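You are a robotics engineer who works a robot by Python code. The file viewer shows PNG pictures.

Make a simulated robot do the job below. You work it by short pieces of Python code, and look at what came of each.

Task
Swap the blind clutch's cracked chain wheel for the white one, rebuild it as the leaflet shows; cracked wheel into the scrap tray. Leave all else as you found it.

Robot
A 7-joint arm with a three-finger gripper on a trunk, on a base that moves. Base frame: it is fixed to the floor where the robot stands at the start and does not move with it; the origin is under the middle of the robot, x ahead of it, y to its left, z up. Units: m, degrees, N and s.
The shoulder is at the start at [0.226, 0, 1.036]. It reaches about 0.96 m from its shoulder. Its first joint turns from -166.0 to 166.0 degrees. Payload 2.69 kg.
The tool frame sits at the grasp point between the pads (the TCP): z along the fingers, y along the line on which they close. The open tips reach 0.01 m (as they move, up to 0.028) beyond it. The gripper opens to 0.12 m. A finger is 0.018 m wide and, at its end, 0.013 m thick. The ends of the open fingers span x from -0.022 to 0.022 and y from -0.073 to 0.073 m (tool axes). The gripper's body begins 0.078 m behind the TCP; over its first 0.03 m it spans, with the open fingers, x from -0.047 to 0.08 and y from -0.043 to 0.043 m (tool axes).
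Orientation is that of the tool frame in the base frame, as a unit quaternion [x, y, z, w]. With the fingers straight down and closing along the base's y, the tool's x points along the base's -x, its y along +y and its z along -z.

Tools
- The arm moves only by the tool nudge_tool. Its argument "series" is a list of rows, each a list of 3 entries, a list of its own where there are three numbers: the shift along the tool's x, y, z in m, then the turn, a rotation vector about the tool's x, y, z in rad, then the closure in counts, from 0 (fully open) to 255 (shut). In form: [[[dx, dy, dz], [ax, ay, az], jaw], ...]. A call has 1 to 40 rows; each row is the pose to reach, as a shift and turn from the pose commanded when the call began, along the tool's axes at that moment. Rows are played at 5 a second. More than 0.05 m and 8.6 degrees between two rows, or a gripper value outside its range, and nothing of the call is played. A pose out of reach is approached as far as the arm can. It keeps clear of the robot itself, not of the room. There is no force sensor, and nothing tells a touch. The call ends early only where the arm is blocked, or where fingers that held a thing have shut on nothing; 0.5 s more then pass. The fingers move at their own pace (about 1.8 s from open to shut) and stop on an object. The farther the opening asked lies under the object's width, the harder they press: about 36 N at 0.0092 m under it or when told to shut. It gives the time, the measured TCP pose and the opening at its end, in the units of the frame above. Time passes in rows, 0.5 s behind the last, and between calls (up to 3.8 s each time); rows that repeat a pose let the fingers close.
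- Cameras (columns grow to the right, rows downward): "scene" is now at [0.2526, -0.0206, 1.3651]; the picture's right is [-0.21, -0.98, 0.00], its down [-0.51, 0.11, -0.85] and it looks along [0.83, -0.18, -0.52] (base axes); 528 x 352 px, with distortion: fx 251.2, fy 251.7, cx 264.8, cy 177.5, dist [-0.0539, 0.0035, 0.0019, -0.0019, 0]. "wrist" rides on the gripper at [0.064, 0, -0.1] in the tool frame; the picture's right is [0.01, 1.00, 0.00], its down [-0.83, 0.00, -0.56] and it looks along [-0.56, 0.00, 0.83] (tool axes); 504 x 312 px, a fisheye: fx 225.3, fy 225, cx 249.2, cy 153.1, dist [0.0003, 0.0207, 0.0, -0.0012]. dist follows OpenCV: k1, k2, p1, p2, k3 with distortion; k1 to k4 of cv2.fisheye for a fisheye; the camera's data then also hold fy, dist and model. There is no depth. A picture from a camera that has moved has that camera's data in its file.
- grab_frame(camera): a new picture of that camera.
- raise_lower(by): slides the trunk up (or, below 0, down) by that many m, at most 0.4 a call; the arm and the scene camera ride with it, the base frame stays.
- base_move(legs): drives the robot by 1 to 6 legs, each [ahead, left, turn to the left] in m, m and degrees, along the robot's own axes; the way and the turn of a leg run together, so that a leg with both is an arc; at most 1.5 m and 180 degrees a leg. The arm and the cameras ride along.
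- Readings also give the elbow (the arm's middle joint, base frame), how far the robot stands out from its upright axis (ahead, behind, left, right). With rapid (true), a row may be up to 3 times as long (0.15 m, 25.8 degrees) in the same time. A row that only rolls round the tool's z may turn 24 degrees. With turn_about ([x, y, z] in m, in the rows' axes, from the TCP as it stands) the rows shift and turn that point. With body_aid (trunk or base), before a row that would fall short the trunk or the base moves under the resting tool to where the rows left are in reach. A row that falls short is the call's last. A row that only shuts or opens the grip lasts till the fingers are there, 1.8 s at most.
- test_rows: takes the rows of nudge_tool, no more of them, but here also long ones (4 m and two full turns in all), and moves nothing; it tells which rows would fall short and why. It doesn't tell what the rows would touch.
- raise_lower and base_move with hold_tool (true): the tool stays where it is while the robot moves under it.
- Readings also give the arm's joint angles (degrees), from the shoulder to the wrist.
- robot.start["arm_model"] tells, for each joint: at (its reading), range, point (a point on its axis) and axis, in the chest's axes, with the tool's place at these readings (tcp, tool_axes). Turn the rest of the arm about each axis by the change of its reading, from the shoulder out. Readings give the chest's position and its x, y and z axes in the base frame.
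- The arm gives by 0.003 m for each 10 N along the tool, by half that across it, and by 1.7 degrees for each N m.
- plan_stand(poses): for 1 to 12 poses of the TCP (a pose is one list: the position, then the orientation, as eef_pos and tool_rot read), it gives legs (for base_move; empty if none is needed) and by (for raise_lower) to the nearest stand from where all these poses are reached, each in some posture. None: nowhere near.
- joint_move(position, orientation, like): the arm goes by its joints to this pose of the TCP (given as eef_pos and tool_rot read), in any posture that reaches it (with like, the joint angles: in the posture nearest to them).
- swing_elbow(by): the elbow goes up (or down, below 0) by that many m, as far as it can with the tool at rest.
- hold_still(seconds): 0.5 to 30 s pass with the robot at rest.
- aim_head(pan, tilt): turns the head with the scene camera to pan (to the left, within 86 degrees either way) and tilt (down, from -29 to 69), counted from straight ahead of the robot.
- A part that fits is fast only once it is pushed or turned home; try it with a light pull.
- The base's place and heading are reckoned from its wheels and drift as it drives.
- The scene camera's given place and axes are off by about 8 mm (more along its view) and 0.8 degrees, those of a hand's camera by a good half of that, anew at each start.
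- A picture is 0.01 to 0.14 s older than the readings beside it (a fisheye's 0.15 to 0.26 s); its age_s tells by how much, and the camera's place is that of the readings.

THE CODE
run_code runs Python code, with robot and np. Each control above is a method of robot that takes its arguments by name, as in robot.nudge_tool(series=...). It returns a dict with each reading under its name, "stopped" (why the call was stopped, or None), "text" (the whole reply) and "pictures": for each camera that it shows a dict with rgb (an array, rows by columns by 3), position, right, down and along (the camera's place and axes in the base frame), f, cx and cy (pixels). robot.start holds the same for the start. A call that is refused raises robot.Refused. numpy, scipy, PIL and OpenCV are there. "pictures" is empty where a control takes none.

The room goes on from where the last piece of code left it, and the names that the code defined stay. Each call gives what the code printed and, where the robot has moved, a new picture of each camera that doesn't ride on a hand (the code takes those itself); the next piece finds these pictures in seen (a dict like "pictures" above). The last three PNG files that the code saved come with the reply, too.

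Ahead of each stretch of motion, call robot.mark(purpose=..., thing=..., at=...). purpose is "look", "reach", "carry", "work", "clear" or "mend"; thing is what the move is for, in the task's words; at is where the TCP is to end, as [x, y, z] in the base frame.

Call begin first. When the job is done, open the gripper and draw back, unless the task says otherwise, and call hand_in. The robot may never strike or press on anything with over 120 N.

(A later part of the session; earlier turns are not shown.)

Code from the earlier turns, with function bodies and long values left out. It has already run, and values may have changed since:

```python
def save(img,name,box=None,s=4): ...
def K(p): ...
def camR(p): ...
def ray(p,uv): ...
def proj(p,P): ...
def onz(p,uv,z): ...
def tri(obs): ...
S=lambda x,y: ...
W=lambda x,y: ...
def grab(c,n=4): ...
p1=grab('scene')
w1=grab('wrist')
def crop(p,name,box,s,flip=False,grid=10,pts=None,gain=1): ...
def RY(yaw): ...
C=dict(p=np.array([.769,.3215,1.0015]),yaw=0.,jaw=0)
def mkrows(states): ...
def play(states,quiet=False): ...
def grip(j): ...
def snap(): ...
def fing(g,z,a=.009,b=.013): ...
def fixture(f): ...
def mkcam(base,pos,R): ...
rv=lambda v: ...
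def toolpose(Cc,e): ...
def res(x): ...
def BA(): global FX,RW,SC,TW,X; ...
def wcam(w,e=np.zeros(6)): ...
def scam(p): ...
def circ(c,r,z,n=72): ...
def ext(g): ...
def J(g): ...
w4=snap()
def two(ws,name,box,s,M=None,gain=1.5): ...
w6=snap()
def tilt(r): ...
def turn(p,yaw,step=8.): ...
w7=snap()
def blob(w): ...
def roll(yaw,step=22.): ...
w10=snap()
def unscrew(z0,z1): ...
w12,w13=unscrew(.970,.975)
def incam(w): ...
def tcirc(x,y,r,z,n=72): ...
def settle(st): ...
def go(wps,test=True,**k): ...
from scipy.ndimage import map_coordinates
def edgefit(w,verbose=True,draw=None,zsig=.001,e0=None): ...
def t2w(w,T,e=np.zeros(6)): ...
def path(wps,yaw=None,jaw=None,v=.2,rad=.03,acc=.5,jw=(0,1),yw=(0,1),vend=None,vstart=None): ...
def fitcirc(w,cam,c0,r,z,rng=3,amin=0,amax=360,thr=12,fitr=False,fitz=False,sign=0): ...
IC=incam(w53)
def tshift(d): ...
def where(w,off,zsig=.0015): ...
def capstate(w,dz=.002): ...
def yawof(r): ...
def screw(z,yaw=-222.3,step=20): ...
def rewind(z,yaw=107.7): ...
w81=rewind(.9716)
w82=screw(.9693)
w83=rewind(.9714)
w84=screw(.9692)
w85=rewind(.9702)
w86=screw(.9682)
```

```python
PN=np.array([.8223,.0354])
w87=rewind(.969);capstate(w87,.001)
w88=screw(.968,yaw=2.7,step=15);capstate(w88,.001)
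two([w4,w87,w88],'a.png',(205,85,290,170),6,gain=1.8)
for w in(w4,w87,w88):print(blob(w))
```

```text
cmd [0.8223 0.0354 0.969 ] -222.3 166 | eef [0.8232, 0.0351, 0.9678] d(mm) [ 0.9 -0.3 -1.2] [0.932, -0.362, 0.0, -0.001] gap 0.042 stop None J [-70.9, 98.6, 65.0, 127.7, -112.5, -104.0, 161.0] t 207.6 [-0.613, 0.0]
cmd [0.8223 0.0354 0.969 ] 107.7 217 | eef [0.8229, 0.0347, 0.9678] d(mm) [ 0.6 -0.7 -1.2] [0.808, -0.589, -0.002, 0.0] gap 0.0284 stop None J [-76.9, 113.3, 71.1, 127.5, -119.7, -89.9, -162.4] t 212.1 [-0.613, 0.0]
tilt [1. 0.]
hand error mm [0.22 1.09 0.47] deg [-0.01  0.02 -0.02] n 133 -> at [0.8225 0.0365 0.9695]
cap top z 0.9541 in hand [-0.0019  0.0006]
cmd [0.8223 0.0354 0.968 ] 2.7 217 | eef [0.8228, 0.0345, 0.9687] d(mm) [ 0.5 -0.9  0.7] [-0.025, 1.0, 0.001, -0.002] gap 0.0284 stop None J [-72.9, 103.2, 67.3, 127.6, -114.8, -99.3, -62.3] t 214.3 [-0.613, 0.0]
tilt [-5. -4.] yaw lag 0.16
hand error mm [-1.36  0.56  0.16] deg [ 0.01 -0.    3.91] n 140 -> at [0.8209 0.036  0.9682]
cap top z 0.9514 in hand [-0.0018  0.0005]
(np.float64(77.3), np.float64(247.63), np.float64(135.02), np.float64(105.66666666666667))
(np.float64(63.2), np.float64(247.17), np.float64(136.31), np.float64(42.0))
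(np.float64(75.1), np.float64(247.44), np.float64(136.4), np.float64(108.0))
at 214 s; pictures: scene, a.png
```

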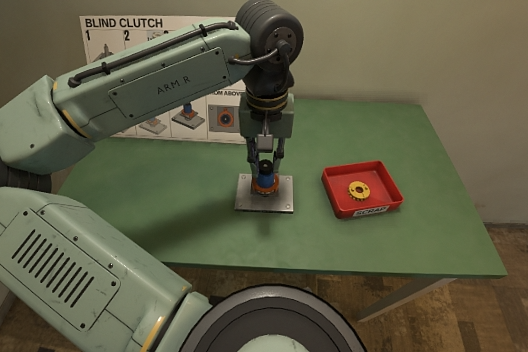

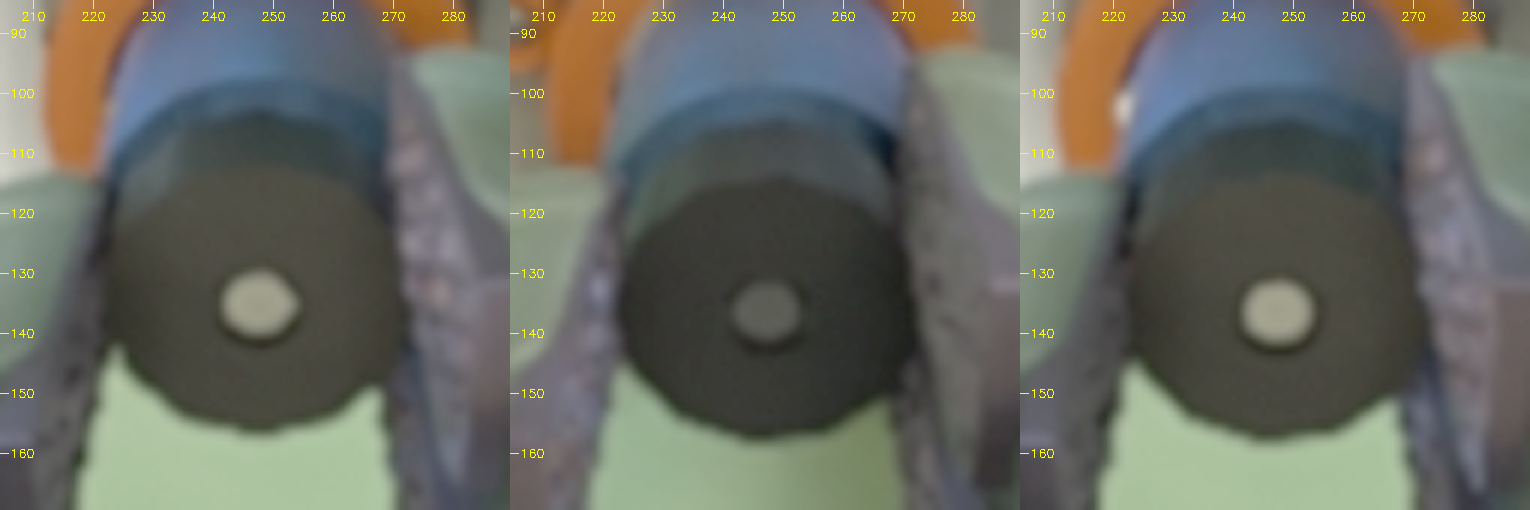

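```python
def phase(w):
    h=fitcirc(w,IC,(0,0),.0146,.0172,amin=130,amax=230)[0];a=np.radians(np.arange(128,232,1.));s=np.arange(.0130,.0162,.00003)
    P=np.stack([h[0]+np.outer(np.cos(a),s),h[1]+np.outer(np.sin(a),s),np.full((len(a),len(s)),.0172)],-1)
    uv=proj(IC,P.reshape(-1,3));g=map_coordinates(w['rgb'].astype(float).mean(2),[uv[:,1],uv[:,0]],order=3).reshape(len(a),-1)
    lo,hi=g[:,:8].mean(1)[:,None],g[:,-8:].mean(1)[:,None];rr=(1-(g-lo)/(hi-lo)).sum(1)*.00003
    A=np.c_[np.ones(len(a)),np.cos(a),np.sin(a),np.cos(12*a),np.sin(12*a)];k=np.linalg.lstsq(A,rr,rcond=None)[0]
    return round(np.degrees(np.arctan2(k[4],k[3]))/12,1),round(np.hypot(k[3],k[4])*1e3,2)
print([phase(w) for w in(w4,w6,w7,w87,w88)])
PN=np.array([.8219,.0351]);ph0=phase(w88)[0]
robot.mark(purpose='work',thing='black cap',at=[*PN,.968])
WS=[]
for i in range(5):
    P=np.array([*PN,.968]);y=C['yaw']
    r=play([(P,y-7,C['jaw']),(P,y-14,C['jaw'])]);w=snap();WS.append(w);ph=phase(w)
    print('lag',yawof(r),'phase',ph,'tilt',tilt(r),blob(w)[0])
    if yawof(r)>.6 or abs((ph[0]-ph0+15)%30-15)>3 or abs(r['finger_gap']-.0284)>.0004:break
two([w88,WS[-1]],'a.png',(190,55,305,175),6,gain=1.8)
```

```text
[(np.float64(-2.0), np.float64(0.2)), (np.float64(0.2), np.float64(0.2)), (np.float64(0.4), np.float64(0.21)), (np.float64(4.9), np.float64(0.14)), (np.float64(4.6), np.float64(0.14))]
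cmd [0.8219 0.0351 0.968 ] -11.3 217 | eef [0.8217, 0.0336, 0.9688] d(mm) [-0.2 -1.5  0.8] [0.097, 0.995, 0.0, -0.002] gap 0.0277 stop None J [-73.6, 104.4, 67.6, 127.7, -115.5, -98.1, -47.8] t 215.0 [-0.613, 0.0]
lag 0.16 phase (np.float64(3.3), np.float64(0.13)) tilt [-7. -2.] 77.1
at 215 s; pictures: scene, a.png
```

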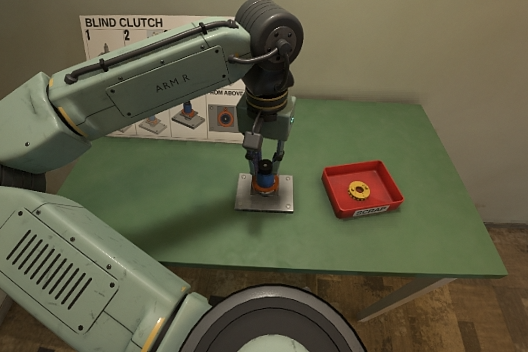

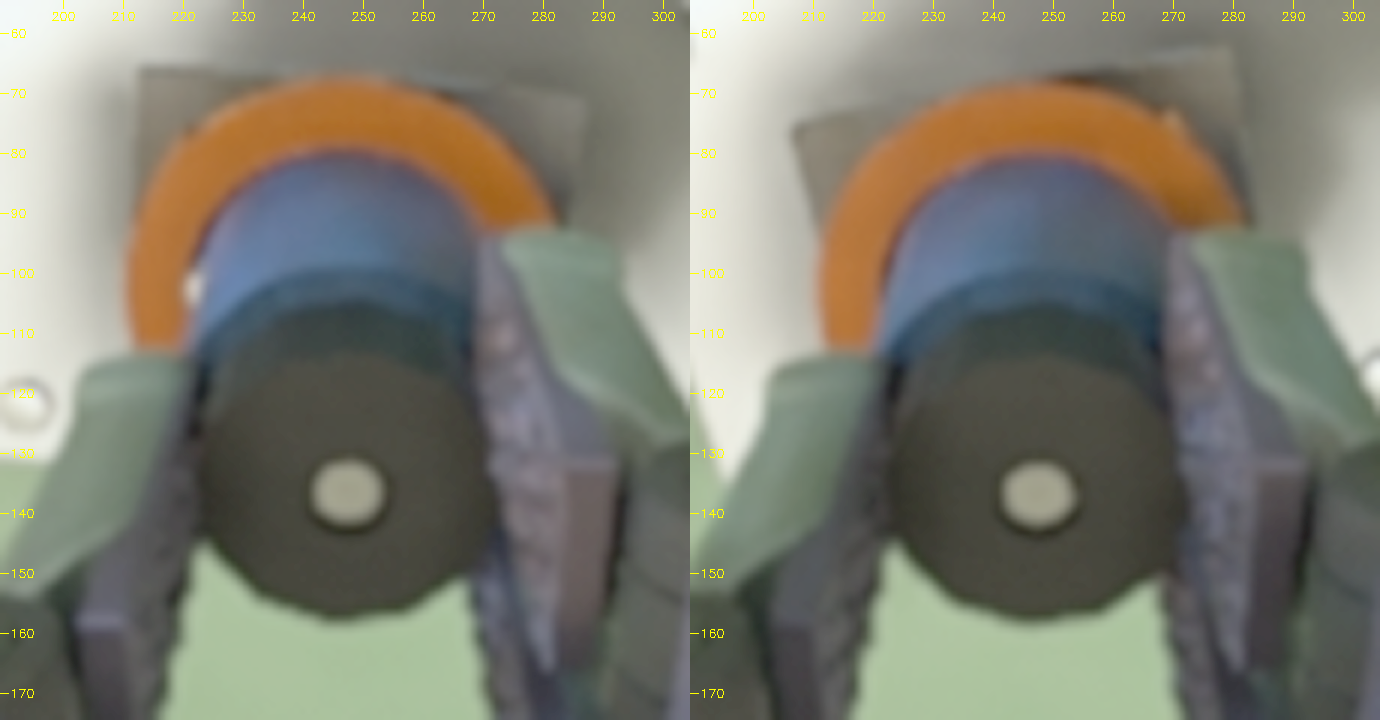

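```python
PN=np.array([.8215,.035]);P=np.array([*PN,.9686]);y=C['yaw']
r=play([(P,y-6,C['jaw']),(P,y-11,C['jaw']),(P,y-12,C['jaw'])]);w=snap();WS.append(w);ph=phase(w)
print('lag',yawof(r),'phase',ph,'tilt',tilt(r),blob(w)[0]);capstate(w,0)
two(WS[-2:],'a.png',(190,55,305,175),6,gain=1.8)
```

```text
cmd [0.8215 0.035  0.9686] -23.3 217 | eef [0.8212, 0.0366, 0.9684] d(mm) [-0.3  1.6 -0.2] [0.194, 0.981, 0.002, -0.004] gap 0.0277 stop None J [-72.8, 102.9, 66.9, 127.7, -114.8, -100.1, -37.4] t 215.8 [-0.613, 0.0]
lag 0.93 phase (np.float64(-7.2), np.float64(0.21)) tilt [-2.  2.] 75.1
hand error mm [-2.35  2.71 -0.5 ] deg [ 0.02 -0.    1.7 ] n 133 -> at [0.8191 0.0377 0.9681]
cap top z 0.9512 in hand [-0.0036 -0.0001]
at 216 s; pictures: scene, a.png
```

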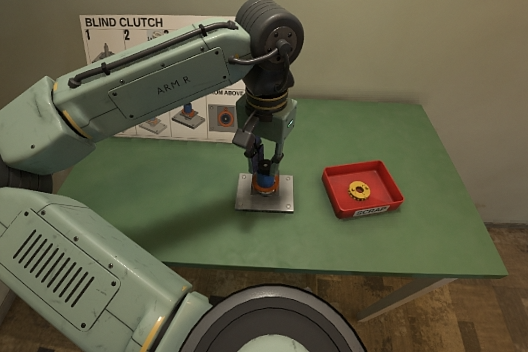

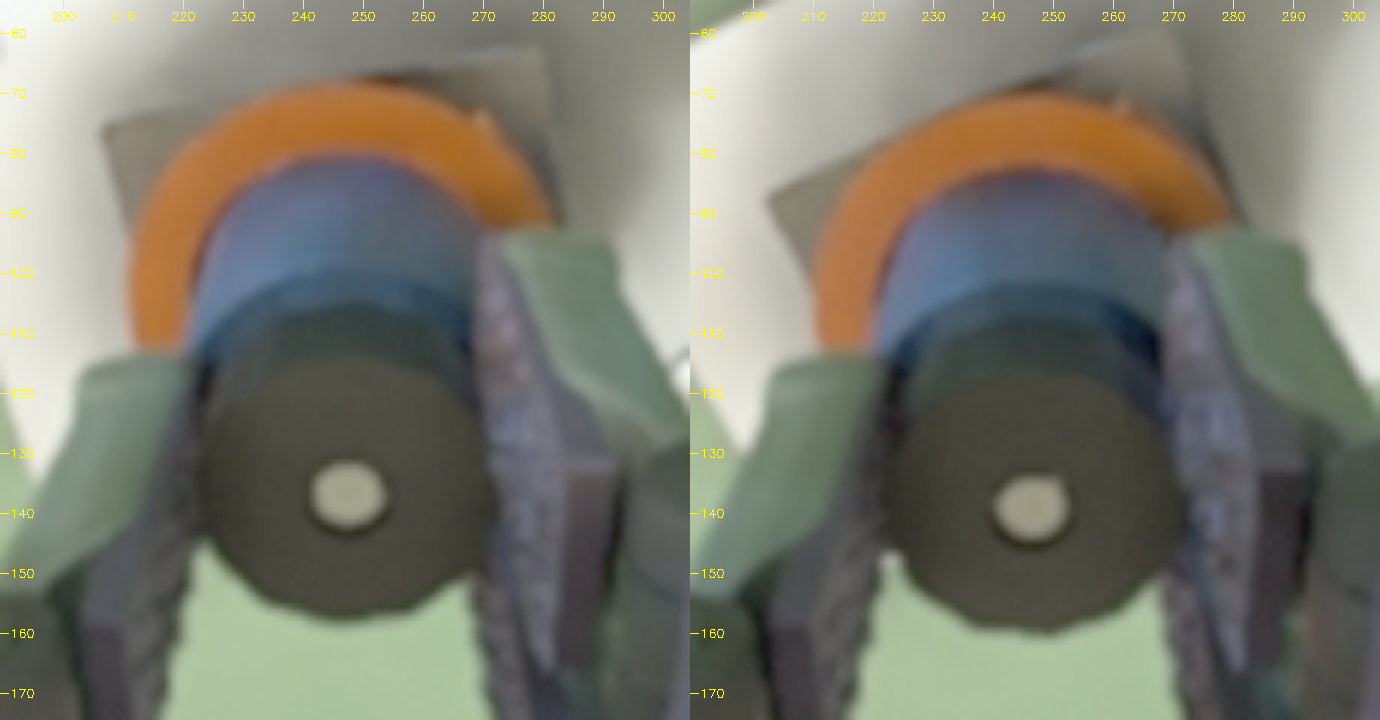

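```python
robot.mark(purpose='work',thing='black cap',at=[*PN,.9725])
r=play([(np.array([*PN,.9705]),C['yaw']+.7,C['jaw']),(np.array([*PN,.9725]),C['yaw']+.7,C['jaw'])]);w89=snap();print('tilt',tilt(r),phase(w89),blob(w89));capstate(w89,-.004)
two([WS[-1],w89],'a.png',(190,55,305,175),6,gain=1.8)
```

```text
cmd [0.8215 0.035  0.9725] -22.6 217 | eef [0.8212, 0.0366, 0.9684] d(mm) [-0.3  1.6 -4.1] [0.196, 0.981, 0.001, -0.004] gap 0.0277 stop None J [-72.8, 102.8, 66.8, 127.8, -114.9, -100.2, -37.4] t 216.3 [-0.613, 0.0]
tilt [2. 3.] (np.float64(-8.5), np.float64(0.21)) (np.float64(76.6), np.float64(246.54), np.float64(138.99), np.float64(102.33333333333333))
hand error mm [-2.31  2.97 -4.41] deg [ 0.02 -0.01  0.01] n 133 -> at [0.8192 0.038  0.9681]
cap top z 0.9512 in hand [-0.0037 -0.0001]
at 216 s; pictures: scene, a.png
```

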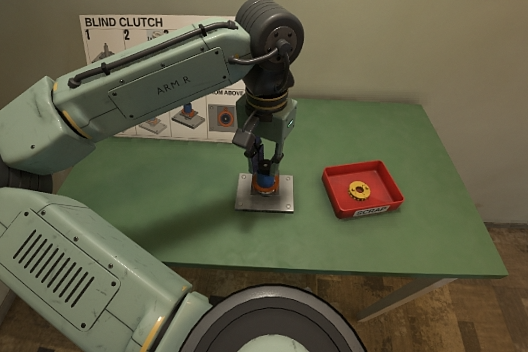

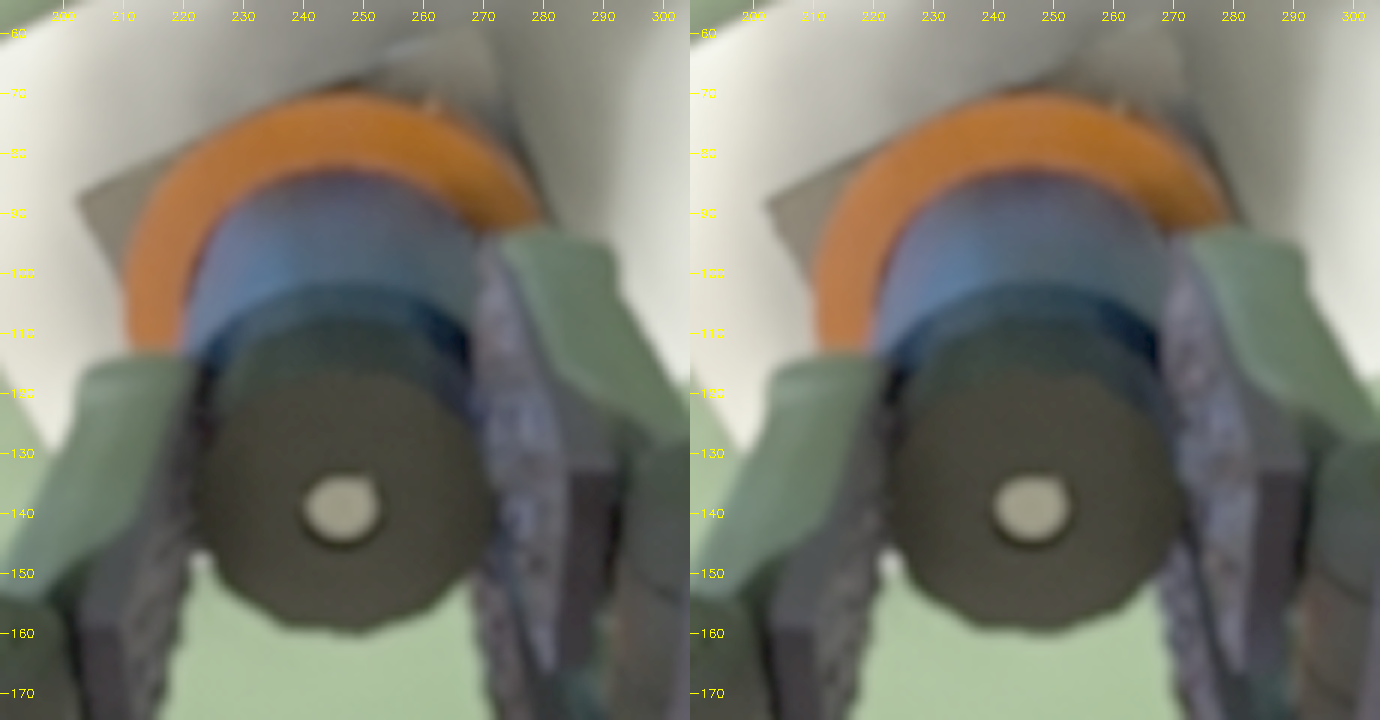

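```python
robot.mark(purpose='clear',thing='black cap',at=[.769,.3215,1.02])
grip(J(.05))
go([[*PN,1.03],[.769,.3215,1.02]],yaw=0,jaw=0,yw=(.15,.9),rad=[(.03,.06)])
w90=snap();p90=grab('scene',8)
two([p1,p90],'a.png',(228,150,302,220),10,gain=1.2)
two([w1,w90],'b.png',(0,75,125,185),6,gain=1.2)
crop(p90,'c.png',(60,0,440,260),3,grid=0);
```

```text
cmd [0.8215 0.035  0.9725] -22.6 149 | eef [0.8215, 0.033, 0.9721] d(mm) [ 0.  -2.  -0.4] [0.199, 0.98, 0.001, -0.001] gap 0.0498 stop None J [-72.5, 103.0, 66.3, 127.4, -115.1, -100.3, -37.1] t 217.1 [-0.613, 0.0]
cmd [0.769  0.3215 1.02  ] 0.0 0 | eef [0.7698, 0.3223, 1.0205] d(mm) [0.8 0.8 0.5] [-0.001, 1.0, -0.002, -0.002] gap 0.1195 stop None J [-104.9, 105.8, 67.9, 107.0, -112.5, -105.7, -8.4] t 220.0 [-0.613, 0.0]
tilt [0. 0.]
at 220 s; pictures: scene, a.png, b.png, c.png
```

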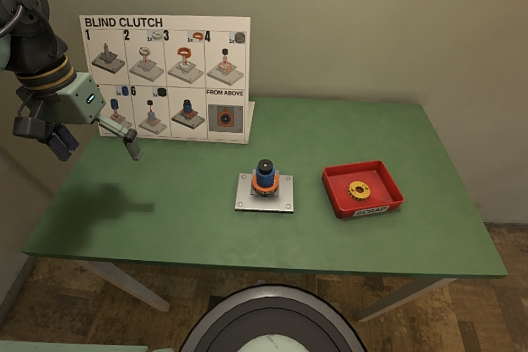

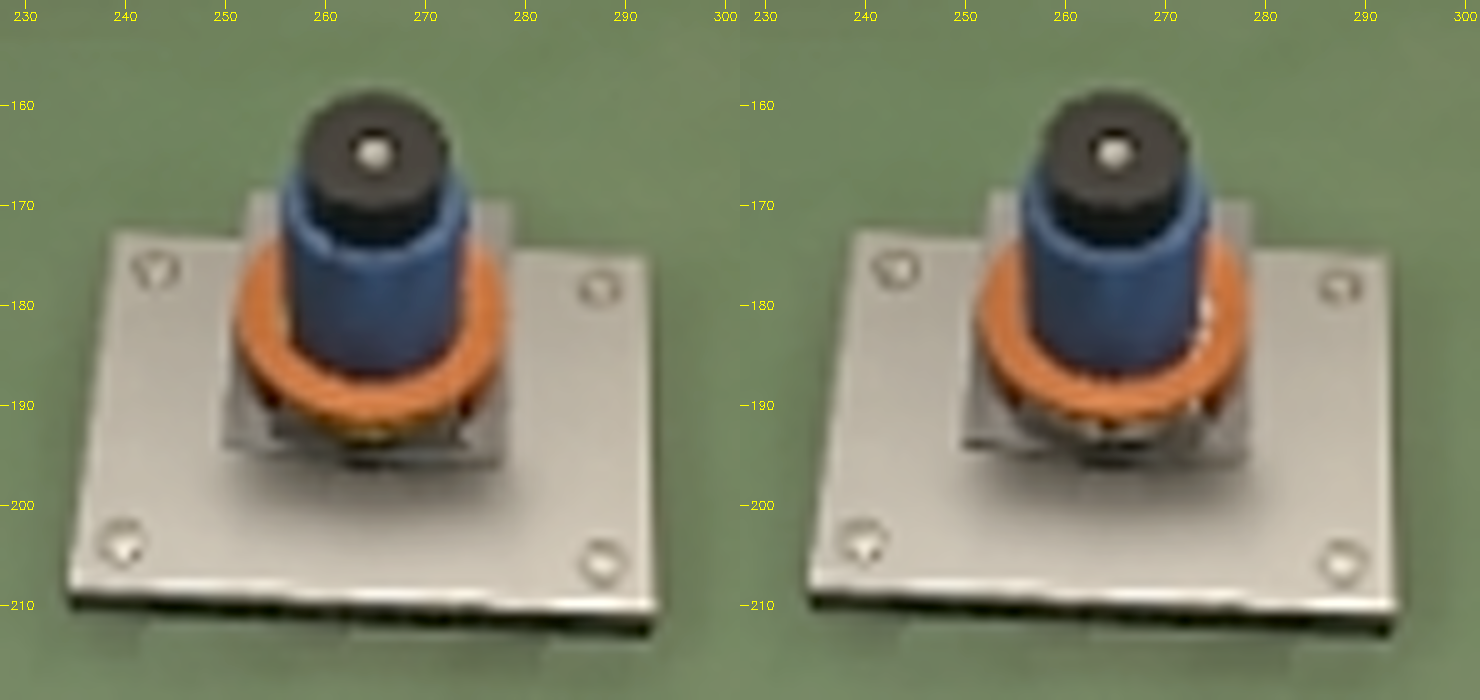

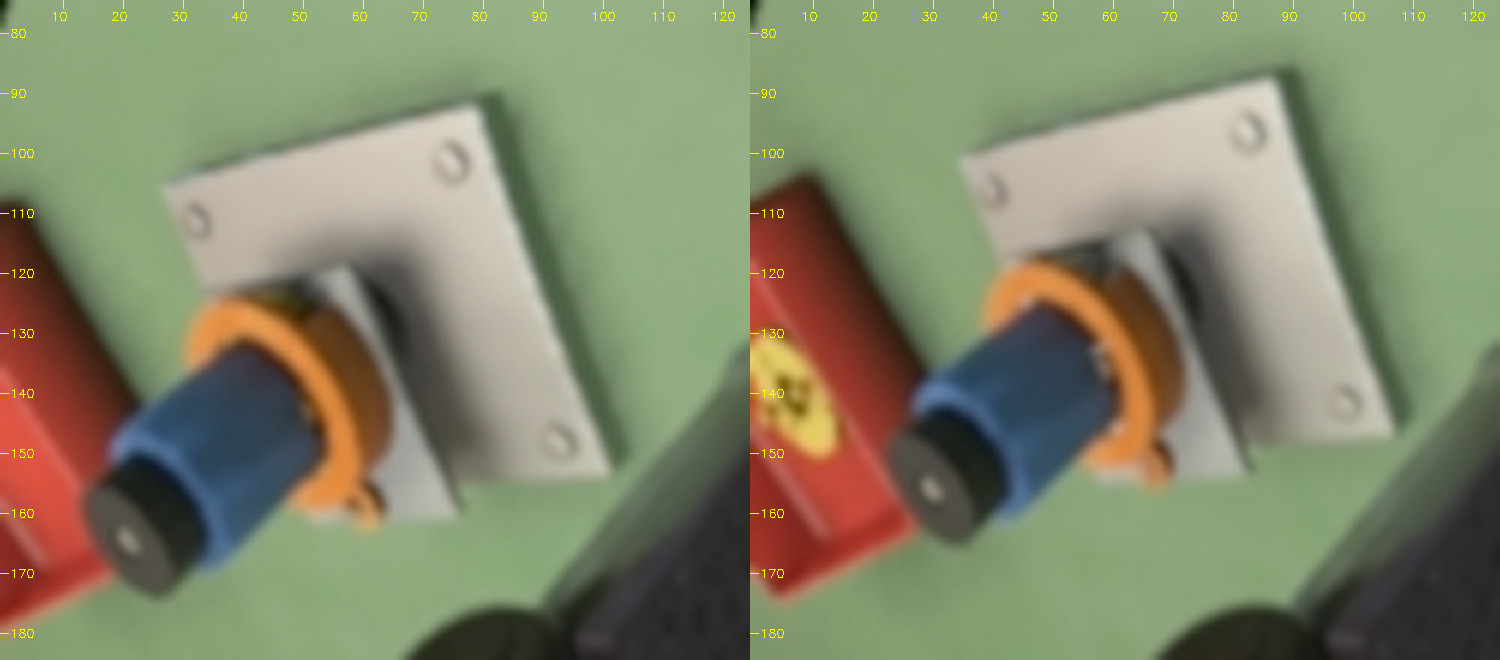

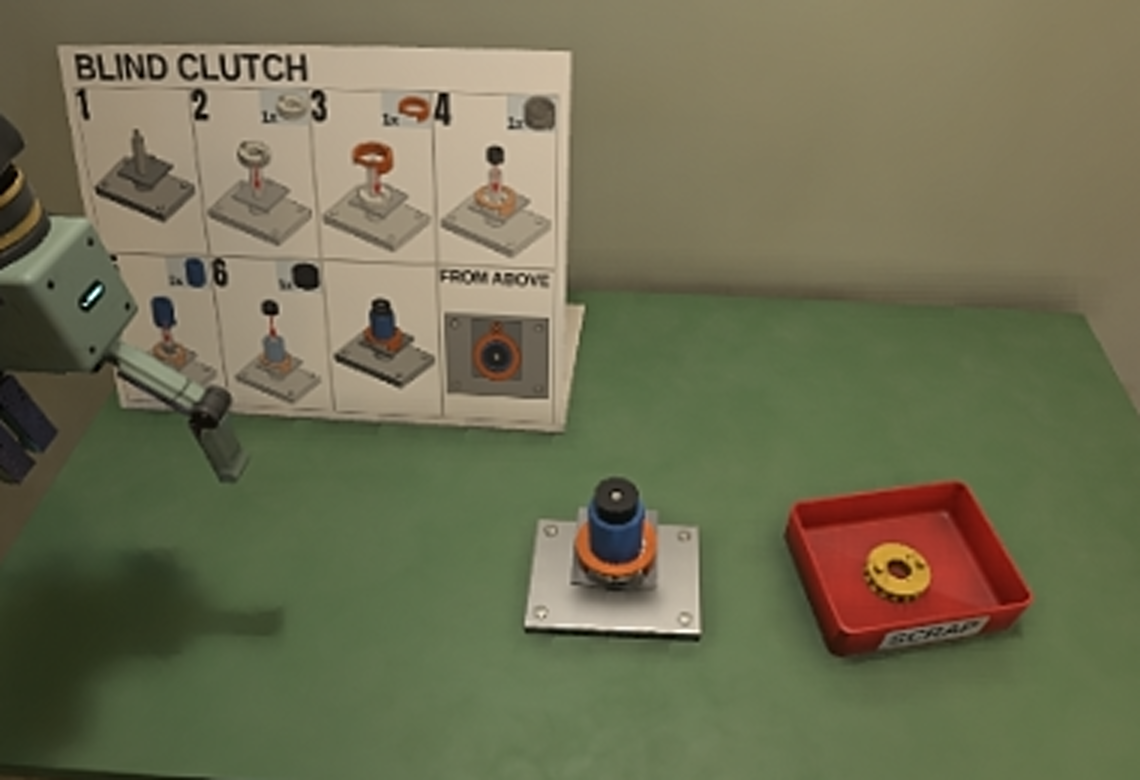

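Request:
hand_in()

```text
Handed in.
```

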